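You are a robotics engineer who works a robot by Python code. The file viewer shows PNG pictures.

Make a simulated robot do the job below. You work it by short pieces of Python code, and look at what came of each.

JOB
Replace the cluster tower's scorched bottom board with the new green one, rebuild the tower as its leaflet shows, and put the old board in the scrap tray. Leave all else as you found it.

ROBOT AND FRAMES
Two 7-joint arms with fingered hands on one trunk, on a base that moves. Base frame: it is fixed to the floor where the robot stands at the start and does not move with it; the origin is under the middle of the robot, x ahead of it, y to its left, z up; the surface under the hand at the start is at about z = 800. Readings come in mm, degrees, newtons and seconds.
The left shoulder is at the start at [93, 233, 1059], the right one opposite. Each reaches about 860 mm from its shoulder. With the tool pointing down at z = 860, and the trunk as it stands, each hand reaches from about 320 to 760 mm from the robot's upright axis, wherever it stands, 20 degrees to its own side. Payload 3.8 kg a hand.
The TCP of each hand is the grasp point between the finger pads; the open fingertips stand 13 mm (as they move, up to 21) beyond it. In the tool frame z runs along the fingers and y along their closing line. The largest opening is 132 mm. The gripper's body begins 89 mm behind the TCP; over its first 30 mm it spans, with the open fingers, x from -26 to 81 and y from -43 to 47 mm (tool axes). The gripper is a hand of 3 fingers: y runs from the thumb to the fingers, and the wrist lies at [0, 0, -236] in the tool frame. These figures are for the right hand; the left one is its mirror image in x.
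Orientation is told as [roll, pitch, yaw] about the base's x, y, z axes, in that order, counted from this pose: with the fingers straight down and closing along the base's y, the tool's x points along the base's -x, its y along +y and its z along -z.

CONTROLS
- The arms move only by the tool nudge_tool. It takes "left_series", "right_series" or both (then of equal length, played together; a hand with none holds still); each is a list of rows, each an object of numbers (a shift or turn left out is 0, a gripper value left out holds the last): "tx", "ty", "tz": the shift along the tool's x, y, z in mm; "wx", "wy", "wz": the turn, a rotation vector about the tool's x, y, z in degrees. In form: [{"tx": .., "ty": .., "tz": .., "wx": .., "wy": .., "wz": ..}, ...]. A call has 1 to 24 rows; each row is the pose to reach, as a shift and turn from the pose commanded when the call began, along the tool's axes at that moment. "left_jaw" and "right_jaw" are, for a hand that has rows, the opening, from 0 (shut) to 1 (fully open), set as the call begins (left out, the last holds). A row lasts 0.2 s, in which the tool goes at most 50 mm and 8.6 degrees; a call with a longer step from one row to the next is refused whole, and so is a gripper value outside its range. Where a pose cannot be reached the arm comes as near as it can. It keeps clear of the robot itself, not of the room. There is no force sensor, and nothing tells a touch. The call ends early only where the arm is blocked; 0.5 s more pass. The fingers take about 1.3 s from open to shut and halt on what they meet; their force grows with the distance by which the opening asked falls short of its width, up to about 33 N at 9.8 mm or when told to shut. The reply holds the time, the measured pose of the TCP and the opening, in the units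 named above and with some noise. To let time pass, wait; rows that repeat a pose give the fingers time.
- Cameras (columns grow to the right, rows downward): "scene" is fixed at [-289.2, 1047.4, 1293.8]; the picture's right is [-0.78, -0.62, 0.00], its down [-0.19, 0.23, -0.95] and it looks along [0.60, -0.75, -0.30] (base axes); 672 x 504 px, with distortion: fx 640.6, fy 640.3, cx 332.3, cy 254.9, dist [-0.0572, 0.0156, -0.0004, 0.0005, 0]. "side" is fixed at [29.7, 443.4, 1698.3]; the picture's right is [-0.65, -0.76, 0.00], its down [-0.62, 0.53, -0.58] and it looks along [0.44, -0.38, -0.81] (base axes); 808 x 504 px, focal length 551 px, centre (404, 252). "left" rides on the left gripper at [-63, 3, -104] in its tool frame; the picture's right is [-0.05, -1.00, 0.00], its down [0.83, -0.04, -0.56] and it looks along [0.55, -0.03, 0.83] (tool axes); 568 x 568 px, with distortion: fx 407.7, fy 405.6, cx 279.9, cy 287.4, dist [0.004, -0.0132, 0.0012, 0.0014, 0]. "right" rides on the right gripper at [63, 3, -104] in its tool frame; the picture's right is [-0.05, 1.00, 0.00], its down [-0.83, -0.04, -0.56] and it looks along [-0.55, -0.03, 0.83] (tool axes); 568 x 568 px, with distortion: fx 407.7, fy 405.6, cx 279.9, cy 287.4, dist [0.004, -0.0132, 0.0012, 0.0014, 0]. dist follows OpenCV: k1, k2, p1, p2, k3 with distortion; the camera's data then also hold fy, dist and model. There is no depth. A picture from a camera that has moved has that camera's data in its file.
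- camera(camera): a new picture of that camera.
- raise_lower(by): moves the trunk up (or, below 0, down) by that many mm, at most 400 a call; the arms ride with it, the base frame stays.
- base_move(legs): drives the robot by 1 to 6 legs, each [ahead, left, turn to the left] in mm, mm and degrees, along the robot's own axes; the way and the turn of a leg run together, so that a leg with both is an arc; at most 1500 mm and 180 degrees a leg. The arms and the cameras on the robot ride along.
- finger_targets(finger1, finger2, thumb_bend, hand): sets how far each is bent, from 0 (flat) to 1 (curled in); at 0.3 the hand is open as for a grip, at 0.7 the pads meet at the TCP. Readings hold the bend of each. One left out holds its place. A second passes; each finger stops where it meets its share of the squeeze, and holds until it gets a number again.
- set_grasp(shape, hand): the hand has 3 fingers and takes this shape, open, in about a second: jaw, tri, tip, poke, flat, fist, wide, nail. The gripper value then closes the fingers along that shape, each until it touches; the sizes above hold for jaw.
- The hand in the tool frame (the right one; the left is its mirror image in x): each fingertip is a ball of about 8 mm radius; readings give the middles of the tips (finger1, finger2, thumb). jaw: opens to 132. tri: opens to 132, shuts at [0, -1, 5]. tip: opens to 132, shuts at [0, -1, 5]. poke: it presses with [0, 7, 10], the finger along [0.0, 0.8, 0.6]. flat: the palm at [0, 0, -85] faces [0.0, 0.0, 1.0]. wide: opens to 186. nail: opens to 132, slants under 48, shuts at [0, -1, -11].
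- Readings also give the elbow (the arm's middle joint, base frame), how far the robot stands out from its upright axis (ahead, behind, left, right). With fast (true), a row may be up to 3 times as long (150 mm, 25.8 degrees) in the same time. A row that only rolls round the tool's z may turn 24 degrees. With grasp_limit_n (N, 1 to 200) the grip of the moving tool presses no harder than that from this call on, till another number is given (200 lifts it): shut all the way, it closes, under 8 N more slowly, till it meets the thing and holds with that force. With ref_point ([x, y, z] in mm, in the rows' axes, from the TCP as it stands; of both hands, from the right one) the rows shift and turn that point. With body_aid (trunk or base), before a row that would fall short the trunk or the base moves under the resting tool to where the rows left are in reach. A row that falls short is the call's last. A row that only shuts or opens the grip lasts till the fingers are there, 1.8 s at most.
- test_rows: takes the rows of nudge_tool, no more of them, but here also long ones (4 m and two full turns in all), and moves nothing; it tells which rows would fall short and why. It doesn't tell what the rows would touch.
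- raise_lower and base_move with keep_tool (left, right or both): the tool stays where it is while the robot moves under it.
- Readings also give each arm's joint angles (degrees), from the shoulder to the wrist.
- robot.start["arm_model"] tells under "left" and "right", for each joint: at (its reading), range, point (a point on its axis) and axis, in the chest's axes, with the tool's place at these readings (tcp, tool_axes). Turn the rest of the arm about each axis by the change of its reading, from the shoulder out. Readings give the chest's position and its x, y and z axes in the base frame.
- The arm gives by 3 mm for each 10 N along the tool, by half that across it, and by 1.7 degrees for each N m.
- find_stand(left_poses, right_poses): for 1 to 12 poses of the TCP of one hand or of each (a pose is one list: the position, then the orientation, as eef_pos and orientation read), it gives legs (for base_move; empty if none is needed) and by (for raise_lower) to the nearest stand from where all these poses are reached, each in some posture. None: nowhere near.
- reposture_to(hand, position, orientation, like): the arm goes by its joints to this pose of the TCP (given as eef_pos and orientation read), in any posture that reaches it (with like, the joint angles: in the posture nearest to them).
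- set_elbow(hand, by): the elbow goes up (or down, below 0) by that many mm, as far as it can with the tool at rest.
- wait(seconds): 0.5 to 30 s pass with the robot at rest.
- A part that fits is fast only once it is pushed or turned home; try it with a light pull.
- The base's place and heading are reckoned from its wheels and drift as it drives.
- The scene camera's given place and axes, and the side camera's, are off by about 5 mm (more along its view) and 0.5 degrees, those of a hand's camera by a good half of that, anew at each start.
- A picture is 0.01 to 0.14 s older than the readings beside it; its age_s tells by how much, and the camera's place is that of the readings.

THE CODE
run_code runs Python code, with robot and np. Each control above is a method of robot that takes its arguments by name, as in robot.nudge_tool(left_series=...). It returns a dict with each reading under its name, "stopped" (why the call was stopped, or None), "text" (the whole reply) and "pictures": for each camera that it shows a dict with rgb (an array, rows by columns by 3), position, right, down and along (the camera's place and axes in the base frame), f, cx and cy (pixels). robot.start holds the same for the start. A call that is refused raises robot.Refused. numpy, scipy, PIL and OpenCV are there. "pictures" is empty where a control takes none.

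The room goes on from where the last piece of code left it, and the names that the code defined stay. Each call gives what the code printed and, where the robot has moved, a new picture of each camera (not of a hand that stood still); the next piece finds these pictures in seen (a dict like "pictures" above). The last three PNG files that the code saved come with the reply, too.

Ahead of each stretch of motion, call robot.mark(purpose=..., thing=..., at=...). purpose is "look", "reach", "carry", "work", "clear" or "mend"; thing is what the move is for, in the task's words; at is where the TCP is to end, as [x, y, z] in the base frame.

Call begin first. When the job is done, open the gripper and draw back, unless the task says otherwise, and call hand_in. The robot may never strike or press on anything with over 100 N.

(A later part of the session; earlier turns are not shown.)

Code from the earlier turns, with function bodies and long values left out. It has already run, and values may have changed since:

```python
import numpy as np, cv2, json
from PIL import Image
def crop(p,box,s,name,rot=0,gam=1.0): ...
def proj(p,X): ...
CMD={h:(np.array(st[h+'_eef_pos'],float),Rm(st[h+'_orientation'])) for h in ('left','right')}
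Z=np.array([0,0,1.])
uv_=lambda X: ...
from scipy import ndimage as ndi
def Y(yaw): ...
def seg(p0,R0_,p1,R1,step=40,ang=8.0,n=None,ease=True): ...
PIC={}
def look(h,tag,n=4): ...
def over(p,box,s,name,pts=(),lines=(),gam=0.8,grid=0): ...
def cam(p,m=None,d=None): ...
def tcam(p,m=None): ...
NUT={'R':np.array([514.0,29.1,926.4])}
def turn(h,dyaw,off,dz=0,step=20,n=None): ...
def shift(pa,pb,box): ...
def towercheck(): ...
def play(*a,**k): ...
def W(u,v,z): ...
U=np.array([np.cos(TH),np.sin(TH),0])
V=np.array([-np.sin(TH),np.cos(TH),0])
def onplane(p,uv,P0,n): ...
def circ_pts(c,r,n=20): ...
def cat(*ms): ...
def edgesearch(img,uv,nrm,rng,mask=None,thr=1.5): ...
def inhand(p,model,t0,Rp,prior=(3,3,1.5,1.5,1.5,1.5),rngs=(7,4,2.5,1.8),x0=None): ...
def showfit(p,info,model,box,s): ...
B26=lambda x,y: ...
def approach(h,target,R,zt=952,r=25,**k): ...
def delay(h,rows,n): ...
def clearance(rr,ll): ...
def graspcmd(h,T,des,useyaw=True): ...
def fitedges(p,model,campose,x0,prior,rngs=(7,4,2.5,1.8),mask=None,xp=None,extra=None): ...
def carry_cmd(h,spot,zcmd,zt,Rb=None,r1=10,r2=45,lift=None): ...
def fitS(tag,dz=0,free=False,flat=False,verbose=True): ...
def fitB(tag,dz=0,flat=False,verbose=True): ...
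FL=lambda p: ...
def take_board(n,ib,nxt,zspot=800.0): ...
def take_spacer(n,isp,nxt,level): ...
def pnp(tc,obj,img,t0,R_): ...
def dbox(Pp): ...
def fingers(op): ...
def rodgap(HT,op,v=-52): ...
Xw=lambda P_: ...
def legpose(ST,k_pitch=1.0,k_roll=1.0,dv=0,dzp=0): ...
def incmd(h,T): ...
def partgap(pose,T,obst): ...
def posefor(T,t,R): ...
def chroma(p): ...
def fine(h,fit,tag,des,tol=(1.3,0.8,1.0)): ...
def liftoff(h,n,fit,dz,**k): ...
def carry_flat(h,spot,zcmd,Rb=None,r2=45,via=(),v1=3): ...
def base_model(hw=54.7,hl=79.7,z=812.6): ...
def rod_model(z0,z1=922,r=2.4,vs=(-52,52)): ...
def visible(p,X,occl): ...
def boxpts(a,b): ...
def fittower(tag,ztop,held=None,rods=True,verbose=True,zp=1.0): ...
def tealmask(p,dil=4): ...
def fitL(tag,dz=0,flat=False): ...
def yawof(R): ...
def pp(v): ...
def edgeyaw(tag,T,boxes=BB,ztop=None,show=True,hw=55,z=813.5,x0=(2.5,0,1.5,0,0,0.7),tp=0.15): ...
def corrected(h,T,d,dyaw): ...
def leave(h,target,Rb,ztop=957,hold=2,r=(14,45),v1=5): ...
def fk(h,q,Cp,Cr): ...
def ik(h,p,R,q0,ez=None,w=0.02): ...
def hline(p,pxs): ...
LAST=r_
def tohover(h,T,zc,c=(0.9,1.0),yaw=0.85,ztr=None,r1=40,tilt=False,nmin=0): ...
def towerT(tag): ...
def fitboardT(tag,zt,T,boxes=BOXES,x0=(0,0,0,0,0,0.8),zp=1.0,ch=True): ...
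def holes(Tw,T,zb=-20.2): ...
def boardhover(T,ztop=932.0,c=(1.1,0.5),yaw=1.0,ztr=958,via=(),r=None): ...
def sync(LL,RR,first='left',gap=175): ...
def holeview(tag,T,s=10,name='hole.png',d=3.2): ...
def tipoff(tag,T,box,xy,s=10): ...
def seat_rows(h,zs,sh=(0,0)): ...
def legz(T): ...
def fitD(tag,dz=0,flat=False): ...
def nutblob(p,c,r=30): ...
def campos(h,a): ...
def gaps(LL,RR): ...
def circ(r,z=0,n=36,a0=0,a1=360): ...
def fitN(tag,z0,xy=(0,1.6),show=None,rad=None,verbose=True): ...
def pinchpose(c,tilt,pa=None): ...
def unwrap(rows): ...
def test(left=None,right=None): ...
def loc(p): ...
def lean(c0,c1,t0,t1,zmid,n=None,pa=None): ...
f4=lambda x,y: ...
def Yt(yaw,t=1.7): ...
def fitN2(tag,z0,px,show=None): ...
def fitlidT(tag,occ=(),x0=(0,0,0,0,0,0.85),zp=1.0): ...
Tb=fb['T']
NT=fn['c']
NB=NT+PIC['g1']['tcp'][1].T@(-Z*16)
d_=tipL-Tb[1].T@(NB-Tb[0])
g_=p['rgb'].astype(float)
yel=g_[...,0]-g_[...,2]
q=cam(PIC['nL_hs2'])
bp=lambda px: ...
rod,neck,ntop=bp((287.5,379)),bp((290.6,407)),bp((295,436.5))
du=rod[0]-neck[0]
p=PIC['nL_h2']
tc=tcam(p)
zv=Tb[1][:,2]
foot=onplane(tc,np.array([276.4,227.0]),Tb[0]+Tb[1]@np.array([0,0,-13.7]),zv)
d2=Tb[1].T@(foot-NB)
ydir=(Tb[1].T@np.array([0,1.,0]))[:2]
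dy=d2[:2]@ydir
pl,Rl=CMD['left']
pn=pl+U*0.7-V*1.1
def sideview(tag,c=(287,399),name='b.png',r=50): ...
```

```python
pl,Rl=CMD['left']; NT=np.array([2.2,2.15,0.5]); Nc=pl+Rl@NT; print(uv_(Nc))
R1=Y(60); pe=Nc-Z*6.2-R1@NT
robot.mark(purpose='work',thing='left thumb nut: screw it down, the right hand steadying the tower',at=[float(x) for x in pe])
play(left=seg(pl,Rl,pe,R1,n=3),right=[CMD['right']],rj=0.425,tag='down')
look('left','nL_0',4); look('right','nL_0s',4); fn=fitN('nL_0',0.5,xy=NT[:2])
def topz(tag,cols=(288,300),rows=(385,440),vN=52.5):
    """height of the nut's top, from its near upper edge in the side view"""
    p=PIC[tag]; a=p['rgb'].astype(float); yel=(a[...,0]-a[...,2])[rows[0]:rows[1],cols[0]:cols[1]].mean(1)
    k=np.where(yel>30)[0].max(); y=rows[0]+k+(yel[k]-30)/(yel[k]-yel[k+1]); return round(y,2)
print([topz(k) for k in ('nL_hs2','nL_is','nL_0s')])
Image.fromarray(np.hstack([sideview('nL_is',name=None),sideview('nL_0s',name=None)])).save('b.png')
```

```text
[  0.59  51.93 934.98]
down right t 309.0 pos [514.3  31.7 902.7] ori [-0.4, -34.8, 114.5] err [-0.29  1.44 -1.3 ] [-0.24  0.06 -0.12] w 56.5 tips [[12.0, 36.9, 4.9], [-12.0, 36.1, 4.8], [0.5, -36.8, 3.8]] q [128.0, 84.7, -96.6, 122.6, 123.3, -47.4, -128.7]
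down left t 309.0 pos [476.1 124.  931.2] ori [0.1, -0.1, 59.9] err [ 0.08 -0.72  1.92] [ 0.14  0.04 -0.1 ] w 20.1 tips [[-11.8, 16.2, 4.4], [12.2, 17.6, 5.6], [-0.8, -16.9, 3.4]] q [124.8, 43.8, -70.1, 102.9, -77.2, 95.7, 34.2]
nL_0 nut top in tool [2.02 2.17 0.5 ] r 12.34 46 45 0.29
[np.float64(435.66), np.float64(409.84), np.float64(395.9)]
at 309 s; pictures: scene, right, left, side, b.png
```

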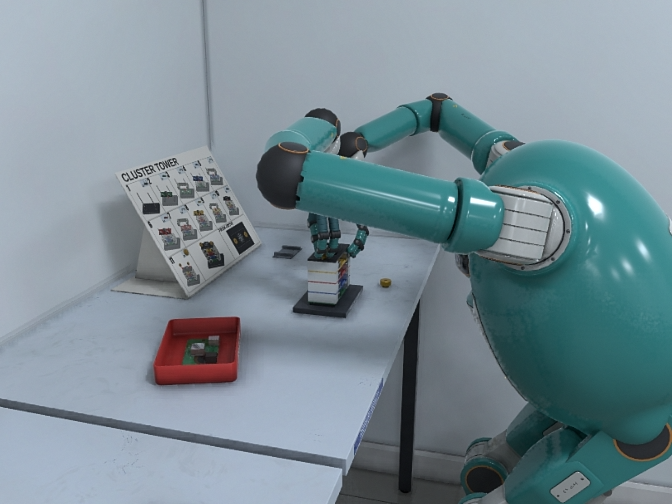

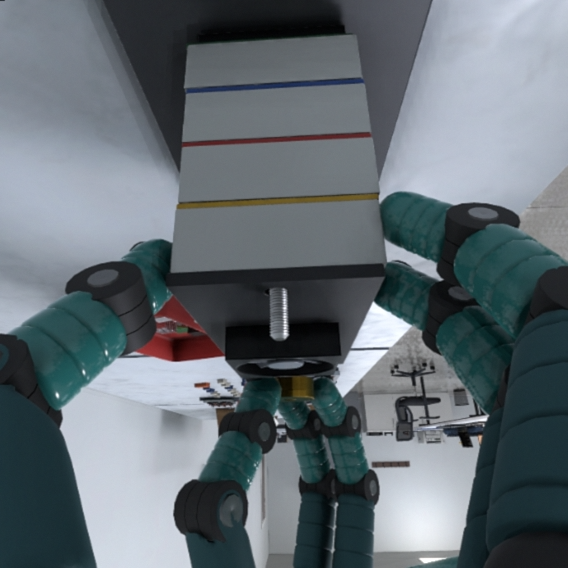

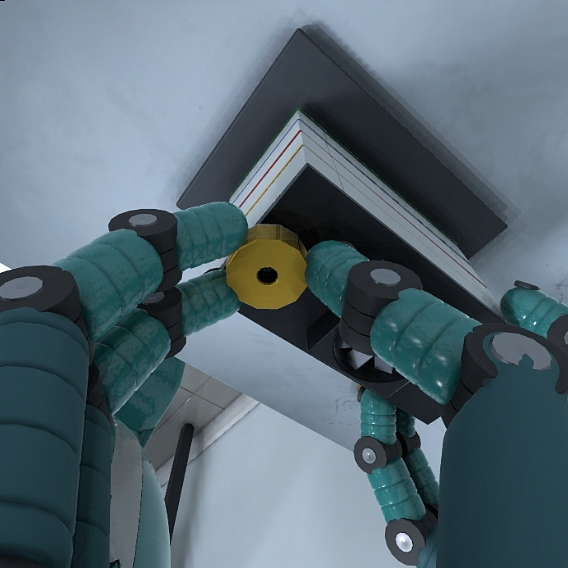

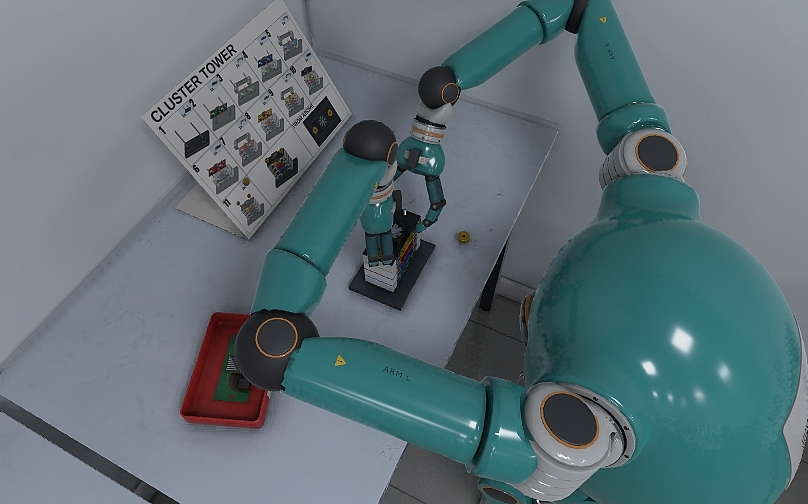

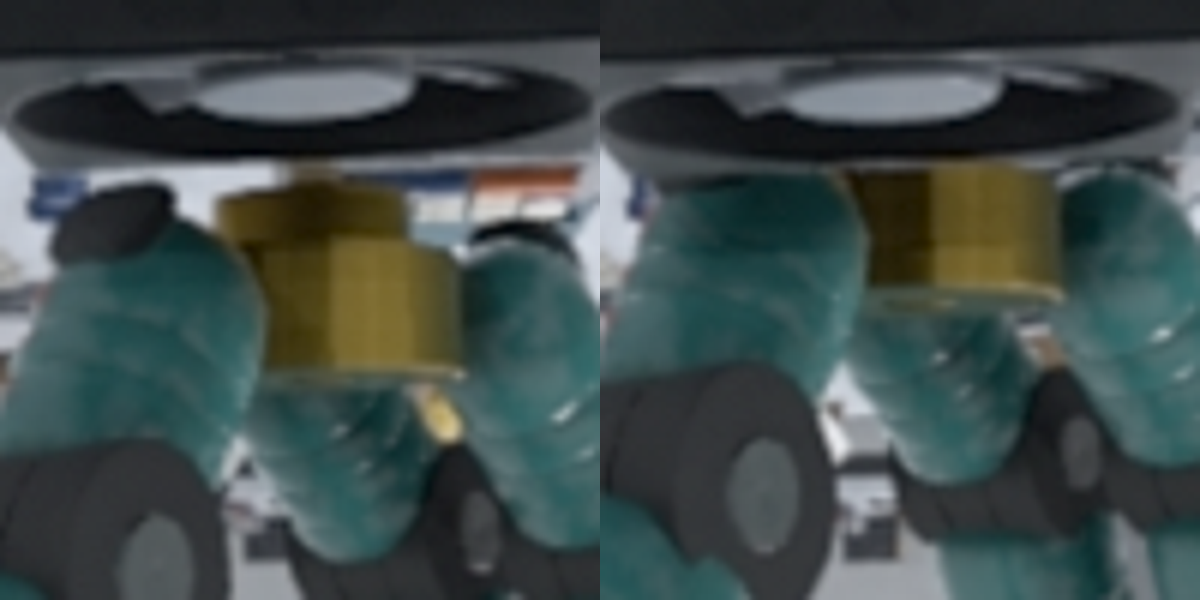

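```python
play(left=turn('left',-200,NT[:2],dz=-1.0,step=17),tag='stroke'); TURN=200
look('left','nL_1',3); look('right','nL_1s',4); fn=fitN('nL_1',0.5,xy=NT[:2])
Image.fromarray(np.hstack([sideview('nL_0s',name=None),sideview('nL_1s',name=None)])).save('b.png')
Image.fromarray(np.hstack([over(PIC[k],(204,215,334,335),4,None,gam=0.7) for k in ('nL_0','nL_1')])).save('a.png')
```

```text
stroke left t 311.9 pos [468.8 124.1 930.5] ori [0.1, -0.1, -140.3] err [-1.19 -0.03  2.22] [-0.14  0.01 -0.3 ] w 14.3 tips [[-11.3, 14.9, 4.4], [11.7, 15.4, 5.2], [-0.1, -16.1, 4.4]] q [117.8, 41.4, -61.0, 104.3, -81.8, 102.8, -163.7]
nL_1 nut top in tool [3.4  1.08 0.5 ] r 12.36 47 42 0.32
at 312 s; pictures: scene, left, side, b.png, a.png
```

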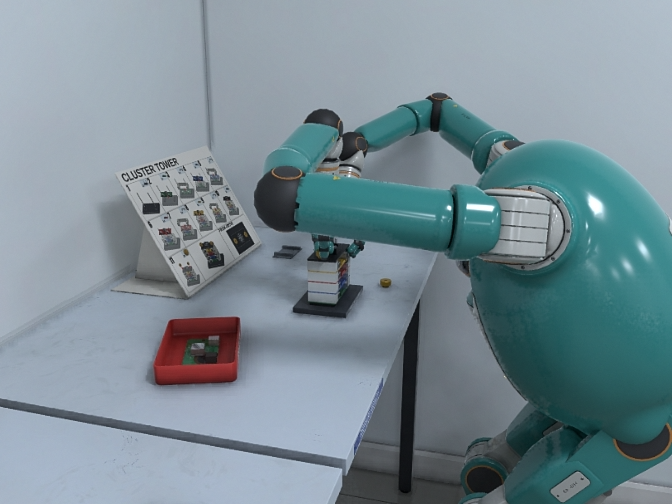

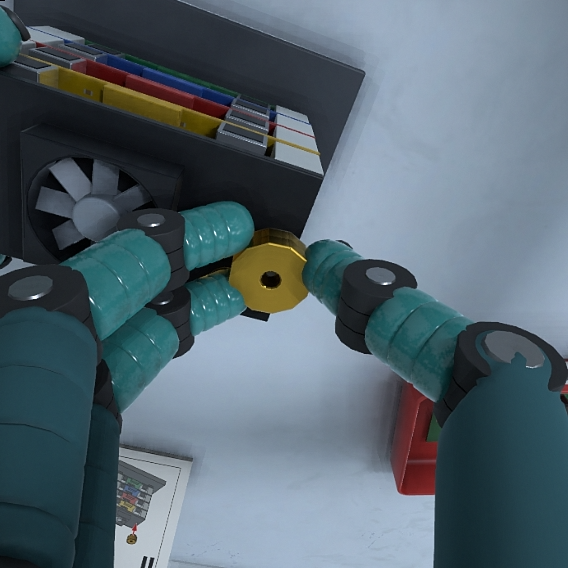

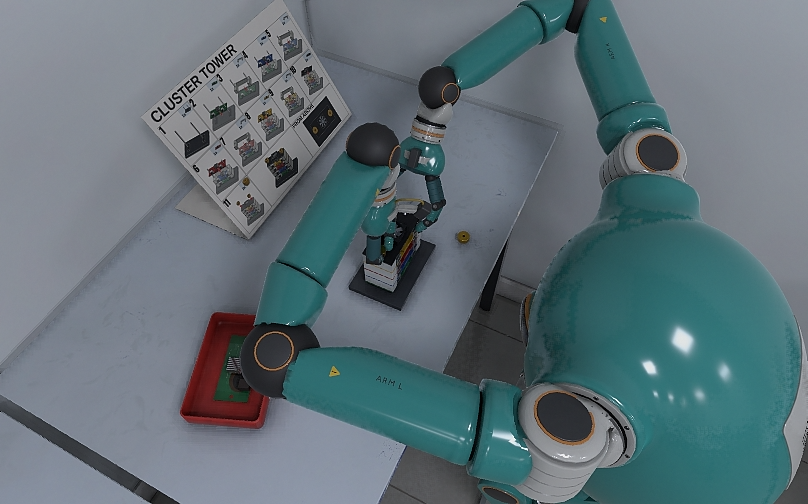

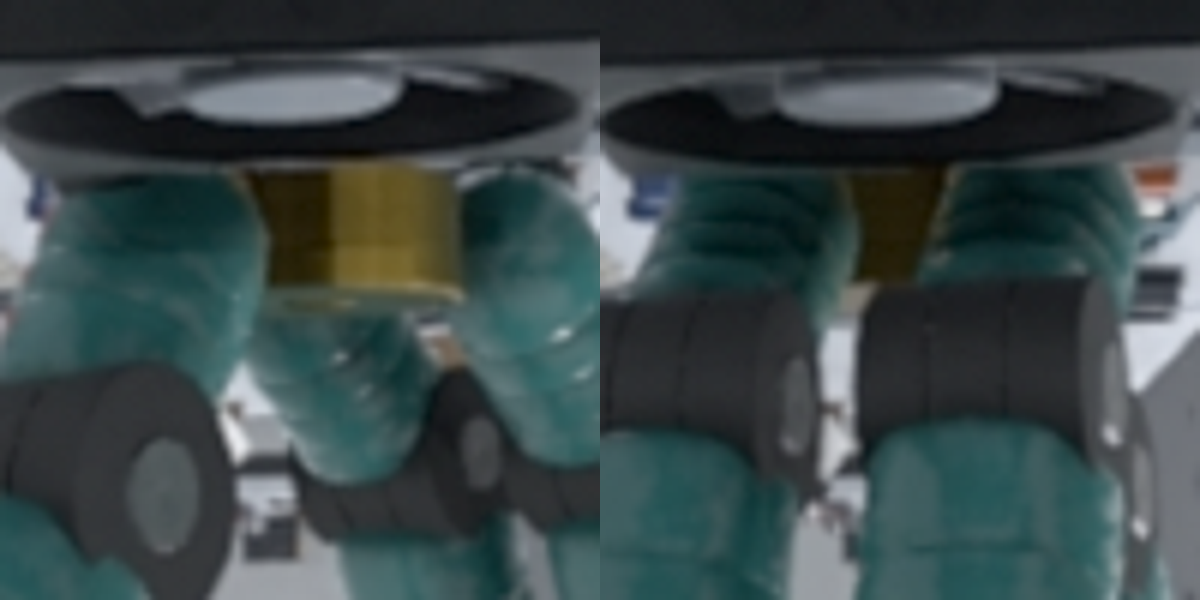

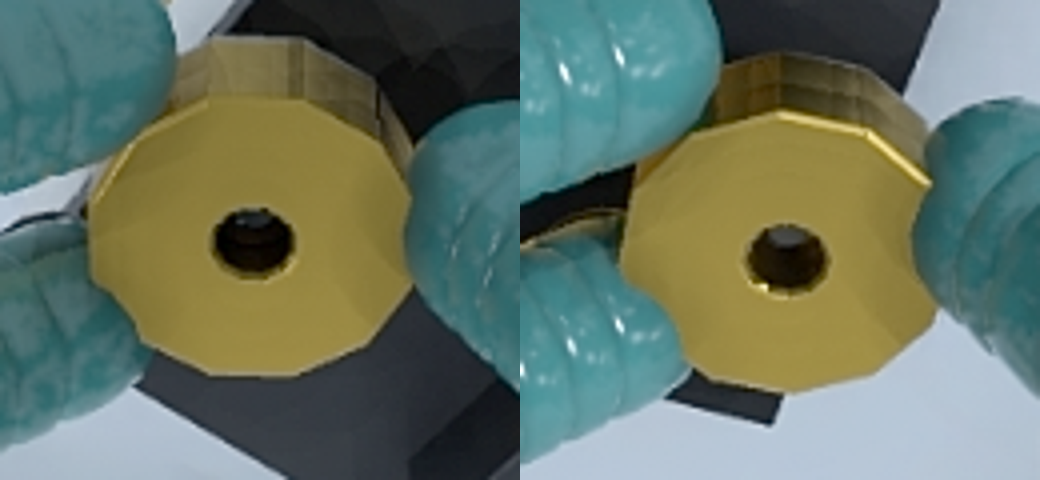

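```python
OFFN=np.array([0,1.6,0])
def npose(N,yaw,z): R=Y(yaw); return np.r_[(N-R@OFFN)[:2],z],R
def rewind2(h,N,yaw0,yaw1,z1,lift=11,jaw=0.22,step=23.5):
    p0,R0=CMD[h]; s=np.sign(yaw1-yaw0); rows=[(p0,R0),(p0+Z*1.5,R0)]
    ya,yb=yaw0+8*s,yaw1-8*s; n=int(np.ceil(abs(yb-ya)/step))
    rows+=[npose(N,ya+(yb-ya)*k/n,z1+lift) for k in range(n+1)]
    rows+=[npose(N,yaw1,z1+3),npose(N,yaw1,z1)]
    return play(**{h:rows,('rj' if h=='right' else 'lj'):jaw},tag='rewind',quiet=True)
def nutstate(h,tag,ztop,side=True):
    look(h,tag,3); p=PIC[tag]; zt=(p['tcp'][0][2]+cam(p)['T'][0][2])/2; fn=fitN(tag,zt-ztop,verbose=False)
    ax=p['cmd'][0]+p['cmd'][1]@fn['c']; print(tag,'nut in tool',fn['c'],'r',round(fn['r'],2),fn['inl'],'| axis (cmd frame)',uv_(ax)[:2],'tcp z',round(zt,1),'cmd',p['cmd'][0][2].round(1),'t',LAST['clock'])
    if side: look('right' if h=='left' else 'left',tag+'s',4)
    return fn
NL_=W(1.0,51.9,0); ZT=929.9
rewind2('left',NL_,-140,200,ZT-1.3)
fn=nutstate('left','nL_2',ZT)
Image.fromarray(np.hstack([sideview('nL_1s',name=None),sideview('nL_2s',name=None)])).save('b.png')
Image.fromarray(np.hstack([over(PIC[k],(204,215,334,335),4,None,gam=0.7) for k in ('nL_1','nL_2')])).save('a.png')
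```

```text
nL_2 nut in tool [-0.68  0.51  0.08] r 12.33 68 | axis (cmd frame) [ 0.39 53.03] tcp z 930.0 cmd 928.6 t 316.9
at 317 s; pictures: scene, left, side, b.png, a.png
```

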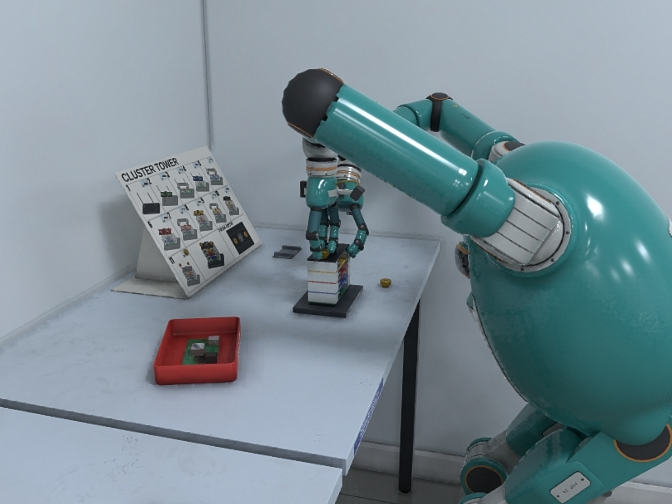

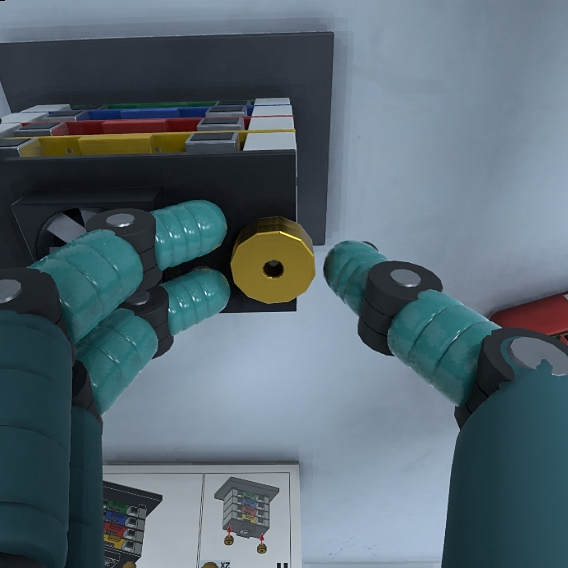

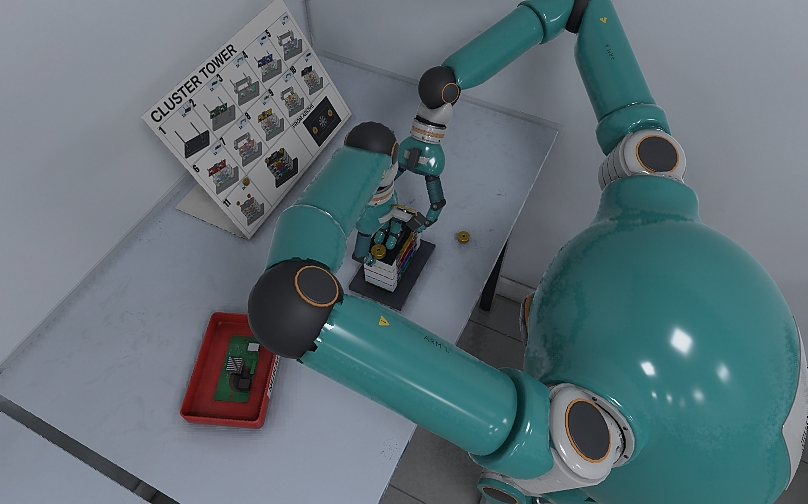

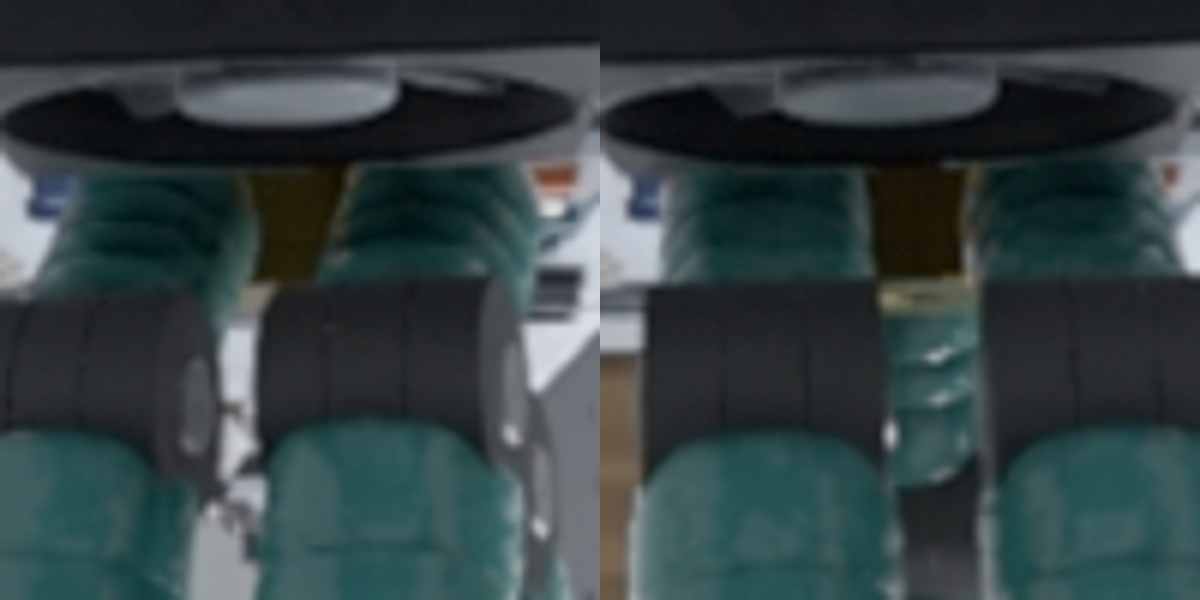

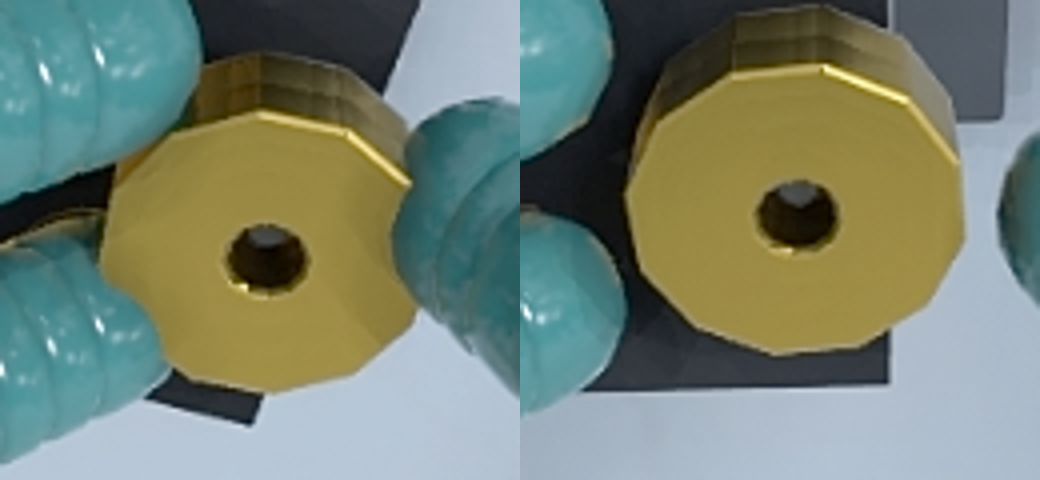

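```python
ims=[]
for k in ('r1','r2','r3','l1','l2','l3'):
    p=PIC[k]; print(k,uv_(p['tcp'][0]),round(yawof(p['tcp'][1])),p['tips'][0])
    cq=cam(p); N_=NUT['R' if k[0]=='r' else 'L']; c=np.round(proj(cq,N_)).astype(int)
    ims.append(over(p,(c[0]-22,c[1]-22,c[0]+22,c[1]+22),6,None,gam=0.7))
Image.fromarray(np.hstack(ims)).save('a.png')
```

```text
r1 [  -3.99  -58.42 1029.1 ] -40 [12.2 24.9  5.5]
r2 [  0.36 -53.99 959.8 ] -120 [12.1 30.5  5.5]
r3 [ -1.12 -50.4  928.6 ] -120 [11.5 25.1  4.2]
l1 [   0.35   78.15 1020.5 ] -70 [-12.4  28.7   4.4]
l2 [ -0.22  52.95 961.  ] -140 [-11.3  22.2   5.2]
l3 [ -2.03  54.07 930.  ] -140 [-11.6  20.9   4.6]
at 317 s; pictures: a.png
```

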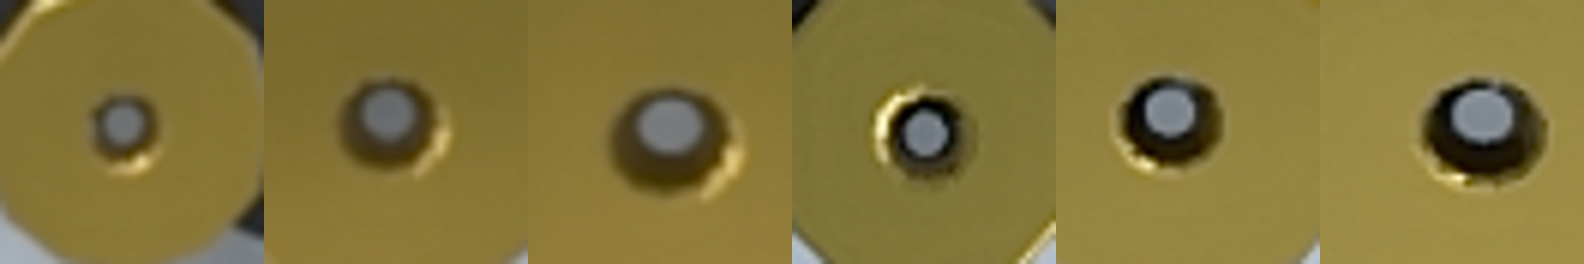

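```python
def tipdepth(tag,ztop):
    p=PIC[tag]; tc=tcam(p); zt=(p['tcp'][0][2]+cam(p)['T'][0][2])/2; fn=fitN(tag,zt-ztop,verbose=False); c=fn['c']
    a=p['rgb'].astype(float); bl=a[...,2]-0.25*a[...,0]
    vd=np.r_[(c-tc['position'])[:2],0]; vd/=np.linalg.norm(vd); sd=np.cross(Z,vd)
    ds=np.arange(-2,7,0.05); prof=np.mean([ndi.map_coordinates(bl,proj(tc,c+vd*1.5+sd*s_+ds[:,None]*Z)[:,::-1].T,order=1) for s_ in (-0.3,0,0.3)],0)
    m=(ds>0.3); k=np.argmax(np.where(m,prof,-1e9)); lo=prof[:k].min(); th=(prof[k]+lo)/2; j=np.where(prof[:k]<th)[0].max()
    return round(float(ds[j]+0.05*(th-prof[j])/(prof[j+1]-prof[j])),2)
print('tight',tipdepth('l3',927.2),tipdepth('r3',927.2),'now',tipdepth('nL_1',929.9),tipdepth('nL_2',929.9))
NL_=W(0.6,52.6,0)
def stroke(h,N,y0,y1,z,jaw=0.10,lim=15,dz=None):
    play(**{h:[npose(N,y0,z)],('rj' if h=='right' else 'lj'):jaw},grasp_limit_n=lim,tag='grip')
    play(**{h:turn(h,y1-y0,OFFN[:2],dz=(y1-y0)*0.8/360 if dz is None else dz,step=20)},tag='stroke')
robot.mark(purpose='work',thing='left thumb nut: screw it down',at=[float(x) for x in npose(NL_,-140,ZT-2)[0]])
stroke('left',NL_,200,-140,ZT-1.3); TURN+=340; ZT-=0.75
look('left','nL_3',3); print(TURN,tipdepth('nL_3',ZT))
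rewind2('left',NL_,-140,200,ZT-1.3); fn=nutstate('left','nL_4',ZT); print(tipdepth('nL_4',ZT))
Image.fromarray(np.hstack([over(PIC[k],(214,215,324,325),4,None,gam=0.7) for k in ('nL_2','nL_3','nL_4')])).save('a.png')
```

```text
tight 1.72 1.49 now 1.03 4.43
grip left t 318.2 pos [473.4 126.7 930.3] ori [0.1, 0.2, -159.9] err [1.15 0.69 1.7 ] [-0.03 -0.22  0.1 ] w 16.9 tips [[-12.3, 16.0, 5.1], [12.2, 13.7, 4.6], [-0.3, -15.6, 4.2]] q [147.4, 46.4, -99.5, 104.1, -61.3, 74.3, 166.7]
stroke left t 322.1 pos [470.8 125.3 929.4] ori [0.3, 0.0, -140.2] err [-0.97 -0.43  1.56] [-0.23 -0.19 -0.2 ] w 12.2 tips [[-12.4, 15.6, 5.9], [12.0, 13.4, 5.0], [-0.3, -15.6, 4.2]] q [121.7, 43.3, -65.5, 104.0, -79.2, 99.0, -164.7]
540 3.72
nL_4 nut in tool [0.51 1.34 0.63] r 12.37 68 | axis (cmd frame) [ 1.13 52.83] tcp z 929.8 cmd 927.8 t 327.1
3.8
at 327 s; pictures: scene, side, a.png
```

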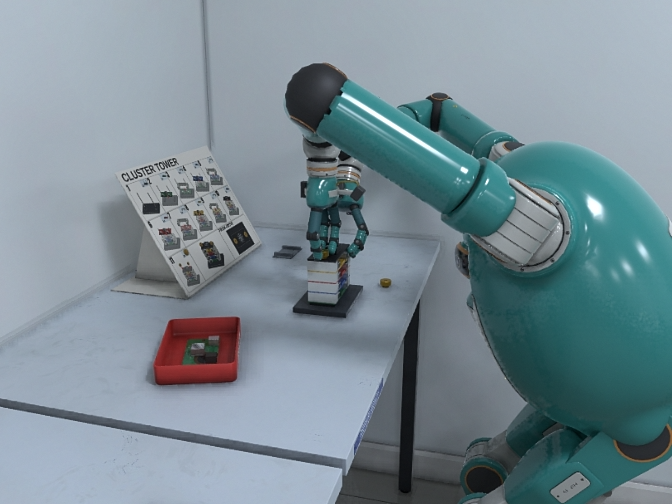

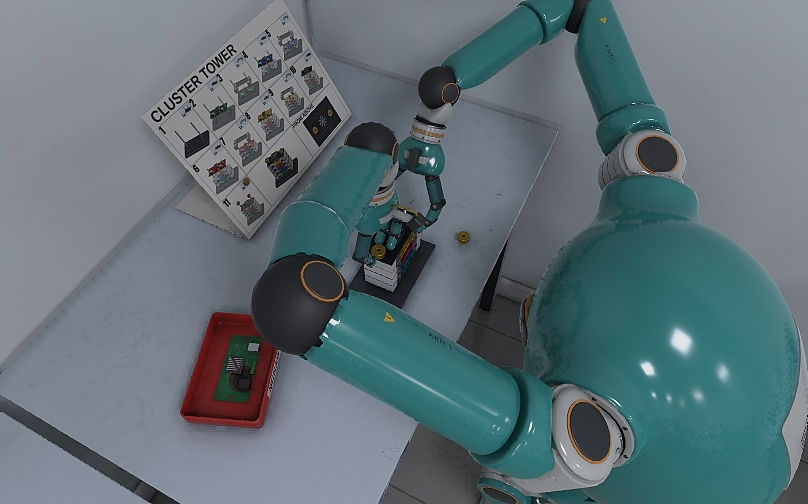

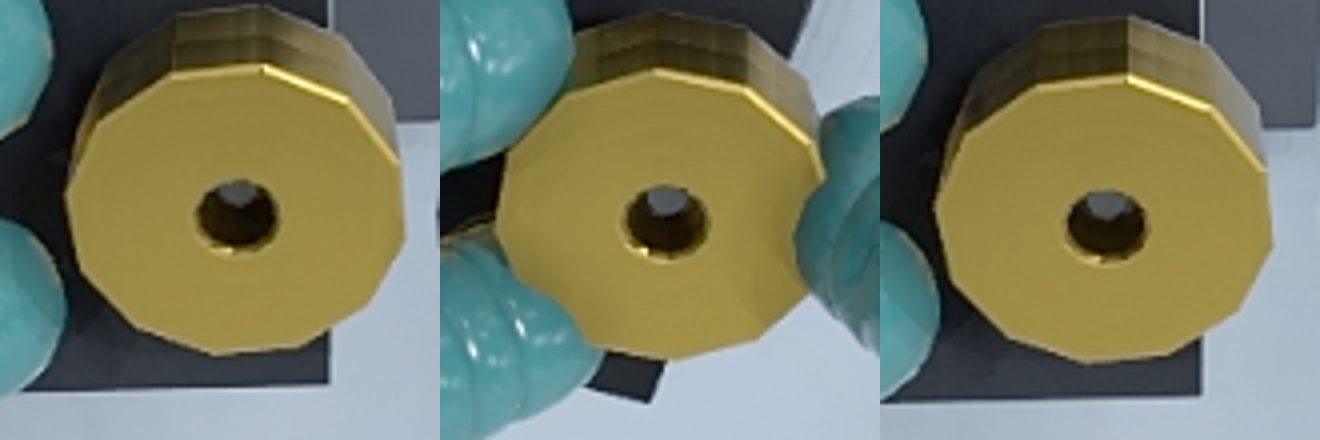

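```python
NL_=W(0.7,52.7,0)
for k in (5,6):
    stroke('left',NL_,200,-140,ZT-1.5); TURN+=340; ZT-=0.7
    look('left',f'nL_{k}e',3); print(TURN,'end of stroke',tipdepth(f'nL_{k}e',ZT))
    rewind2('left',NL_,-140,200,ZT-1.5); fn=nutstate('left',f'nL_{k}',ZT); d_=tipdepth(f'nL_{k}',ZT); print('open',d_)
    if abs(fn['c'][0])>2 or abs(fn['c'][1]-1.6)>2: break
Image.fromarray(np.hstack([over(PIC[k],(214,215,324,325),4,None,gam=0.7) for k in ('nL_4','nL_5','nL_6','l3')])).save('a.png')
```

```text
grip left t 328.7 pos [471.6 125.8 930.2] ori [-0.1, 0.2, -160.0] err [-0.7  -0.34  2.55] [ 0.16 -0.15  0.  ] w 19.3 tips [[-12.4, 16.0, 3.8], [12.5, 16.3, 5.4], [-0.2, -16.8, 3.3]] q [149.3, 46.1, -101.9, 104.2, -59.8, 72.8, 165.8]
stroke left t 332.5 pos [472.1 125.5 929.6] ori [0.1, 0.1, -140.2] err [ 0.28 -0.37  2.71] [-0.01 -0.14 -0.2 ] w 17.4 tips [[-12.9, 15.1, 5.0], [12.5, 16.3, 5.4], [0.5, -16.4, 3.5]] q [122.7, 43.5, -66.5, 104.1, -78.6, 98.4, -164.7]
880 end of stroke 3.1
nL_5 nut in tool [0.67 1.33 0.72] r 12.42 66 | axis (cmd frame) [ 1.38 52.93] tcp z 929.2 cmd 927.0 t 338.0
open 3.13
grip left t 339.3 pos [471.9 126.2 927.6] ori [-0.1, 0.1, -160.1] err [-0.4   0.06  0.65] [ 0.13 -0.06 -0.1 ] w 18.4 tips [[-12.3, 15.5, 4.5], [11.9, 14.9, 4.0], [-0.2, -17.0, 3.7]] q [151.2, 45.6, -104.6, 104.2, -58.2, 70.8, 164.5]
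stroke left t 343.2 pos [471.4 125.8 928.1] ori [0.1, 0.0, -140.2] err [-0.42 -0.07  1.91] [-0.08 -0.06 -0.2 ] w 11.8 tips [[-12.3, 14.8, 5.3], [11.3, 14.2, 4.4], [0.3, -14.8, 3.8]] q [123.2, 43.8, -67.3, 104.1, -78.2, 97.8, -164.8]
1220 end of stroke 2.37
nL_6 nut in tool [0.19 1.03 0.77] r 12.38 66 | axis (cmd frame) [ 0.93 53.26] tcp z 928.5 cmd 926.2 t 348.3
open 2.4
at 348 s; pictures: scene, side, a.png
```

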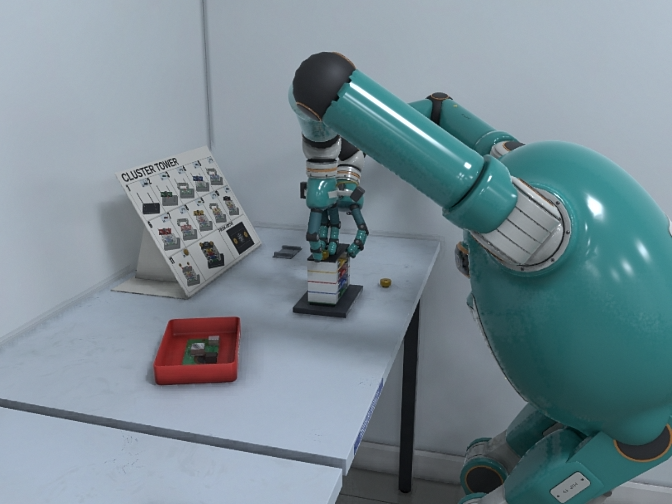

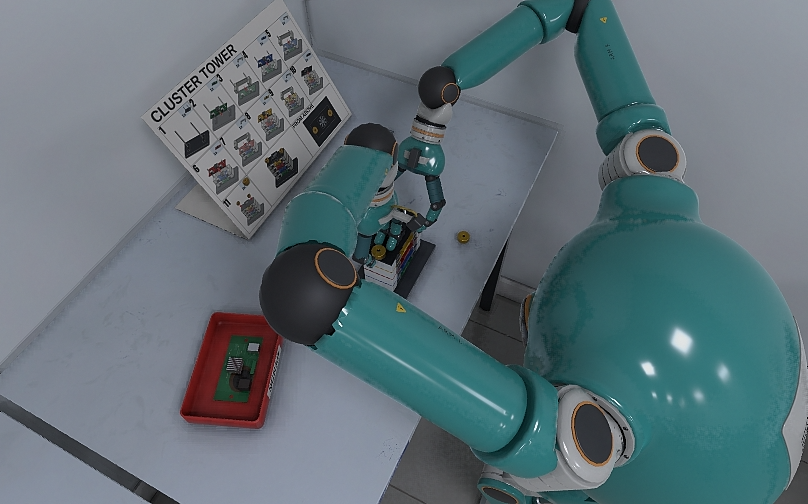

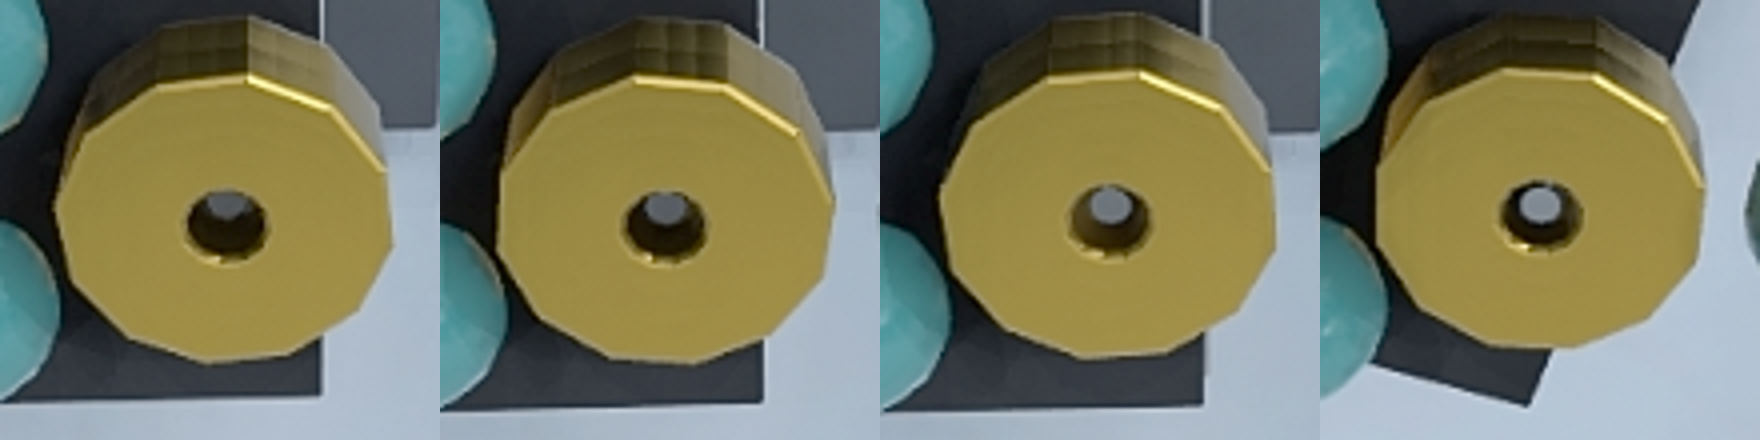

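```python
def facet(tag,ztop):
    """direction of the nut's corners in the base frame, modulo 30 degrees"""
    p=PIC[tag]; tc=tcam(p); zt=(p['tcp'][0][2]+cam(p)['T'][0][2])/2; fn=fitN(tag,zt-ztop,verbose=False)
    P_=onplane(tc,fn['pts'][abs(fn['res'])<1.2],fn['c'],Z)-fn['c']; P_=P_@p['tcp'][1].T; th=np.arctan2(P_[:,1],P_[:,0]); r_=np.linalg.norm(P_[:,:2],axis=1)
    A=np.c_[np.ones_like(th),np.cos(th),np.sin(th),np.cos(12*th),np.sin(12*th)]; k=np.linalg.lstsq(A,r_,rcond=None)[0]
    return round(float(np.degrees(np.arctan2(k[4],k[3]))/12%30),1),round(float(np.hypot(k[3],k[4])),2)
print([(k,facet(k,z)) for k,z in (('nL_5e',928.5),('nL_5',928.5),('nL_6e',927.8),('nL_6',927.8))])
NL_=W(0.8,52.9,0)
stroke('left',NL_,200,-60,ZT-1.5); TURN+=260; ZT-=0.5
look('left','nL_7',4); look('right','nL_7s',3); print(TURN,tipdepth('nL_7',ZT),facet('nL_7',ZT),'expected if it followed',(facet('nL_6',927.8)[0]-260)%30)
for bx in ((170,20,210,60),(335,15,375,55)): print(shift(PIC['nL_6s'],PIC['nL_7s'],bx))
towercheck()
Image.fromarray(np.hstack([over(PIC[k],(214,215,324,325),4,None,gam=0.7) for k in ('nL_6','nL_7')])).save('a.png')
```

```text
[('nL_5e', (2.0, 0.17)), ('nL_5', (2.4, 0.17)), ('nL_6e', (12.1, 0.13)), ('nL_6', (12.7, 0.15))]
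grip left t 349.7 pos [472.9 125.2 926.1] ori [0.0, 0.0, -160.0] err [ 0.59 -1.17 -0.15] [0. 0. 0.] w 18.3 tips [[-12.1, 15.4, 5.3], [12.1, 15.1, 3.6], [0.6, -16.6, 3.3]] q [152.8, 45.0, -107.1, 104.0, -56.5, 69.0, 163.4]
stroke left t 353.5 pos [470.2 122.7 927.2] ori [0.1, -0.2, -60.1] err [-1.27 -1.36  1.53] [-0.12 -0.19 -0.1 ] w 13.8 tips [[-12.1, 14.5, 4.7], [12.1, 13.0, 3.6], [0.4, -14.7, 3.6]] q [128.5, 45.4, -75.0, 104.5, -74.7, 91.4, -85.8]
1480 1.9 (9.0, 0.14) expected if it followed 22.69999999999999
(array([-0.07,  0.16], dtype=float32), 0.99)
(array([-0.17,  0.34], dtype=float32), 0.99)
[('side FL', array([-0.19,  0.19], dtype=float32), 0.99), ('side NL', array([ 0.12, -0.28], dtype=float32), 0.99), ('side NR', array([-0.69, -0.5 ], dtype=float32), 0.99), ('scene FL', array([-0.03,  0.04], dtype=float32), 1.0), ('scene NL', array([-0.01, -0.13], dtype=float32), 1.0), ('scene NR', array([-0.8 , -0.16], dtype=float32), 0.99)]
at 354 s; pictures: scene, left, side, a.png
```

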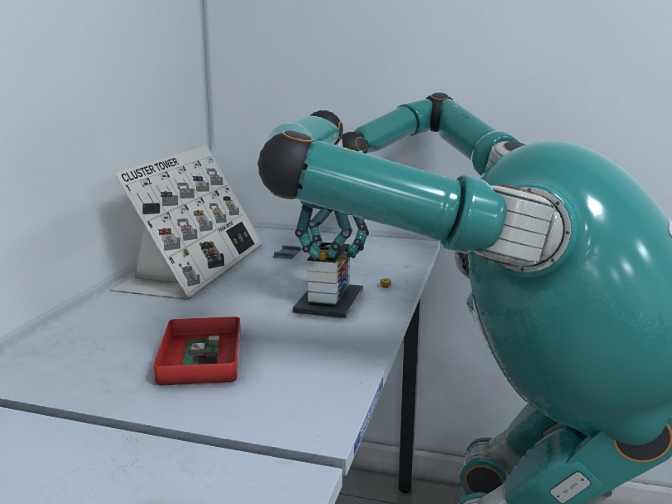

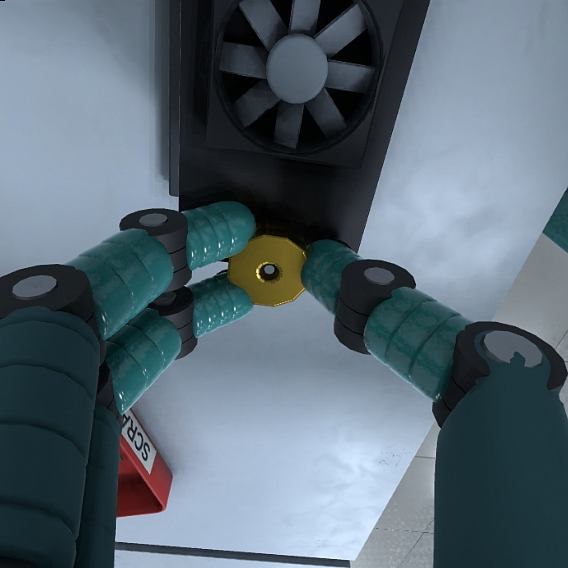

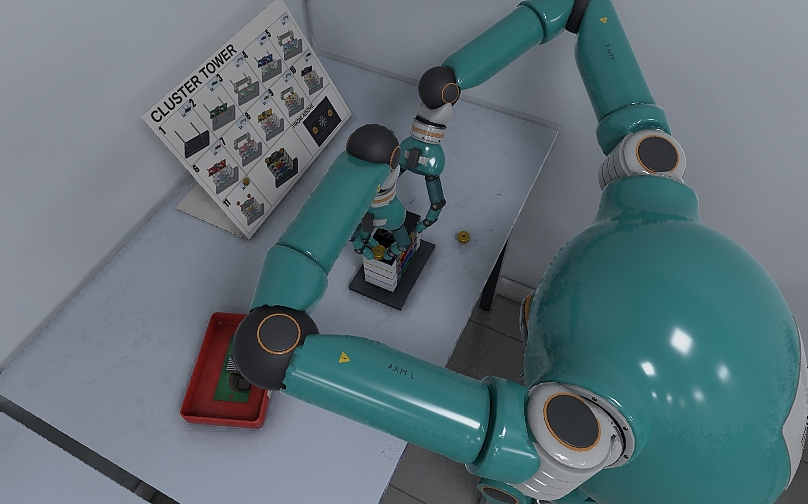

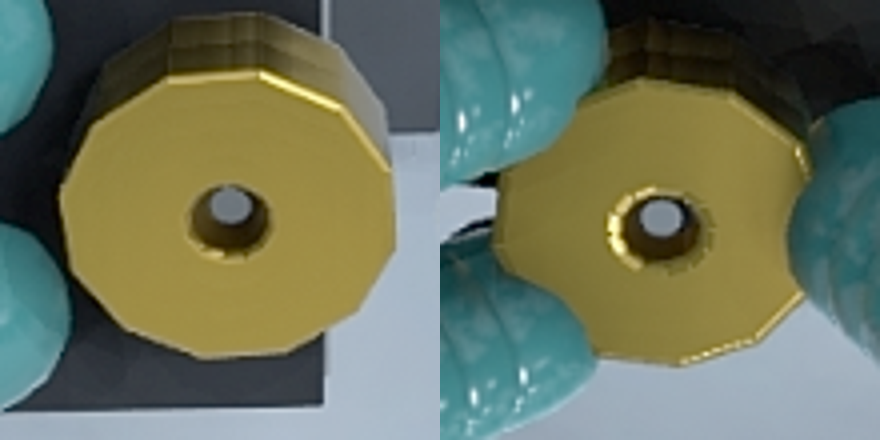

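```python
def step(h,d,tag,prev,ztop):
    play(**{h:turn(h,d,OFFN[:2],dz=-0.05,step=14)},tag='turn'); o='right' if h=='left' else 'left'
    look(h,tag,4); look(o,tag+'s',3); f0,f1=facet(prev,ztop)[0],facet(tag,ztop)
    print(tag,'depth',tipdepth(tag,ztop),'flats',f1,'if it followed',round((f0+d)%30,1),'if it stood',f0)
    print('tower in the steadying hand',[shift(PIC[prev+'s'],PIC[tag+'s'],bx)[0] for bx in HB[o]])
HB={'right':((170,20,210,60),(335,15,375,55),(260,280,300,345))}
step('left',-40,'nL_8','nL_7',ZT); TURN+=40
Image.fromarray(np.hstack([over(PIC[k],(214,215,324,325),4,None,gam=0.7) for k in ('nL_7','nL_8')])).save('a.png')
```

```text
turn left t 354.6 pos [470.1 125.  926.2] ori [0.1, 0.0, -100.3] err [-1.18 -0.14  0.58] [-0.02 -0.1  -0.3 ] w 15.2 tips [[-11.9, 14.5, 5.9], [12.1, 13.7, 4.5], [-0.5, -16.4, 4.6]] q [125.4, 44.5, -71.0, 104.4, -76.8, 94.8, -125.2]
nL_8 depth 1.69 flats (8.0, 0.16) if it followed 29.0 if it stood 9.0
tower in the steadying hand [array([ 0.21, -0.01], dtype=float32), array([ 0.24, -0.03], dtype=float32), array([ 0.38, -0.06], dtype=float32)]
at 355 s; pictures: scene, left, side, a.png
```

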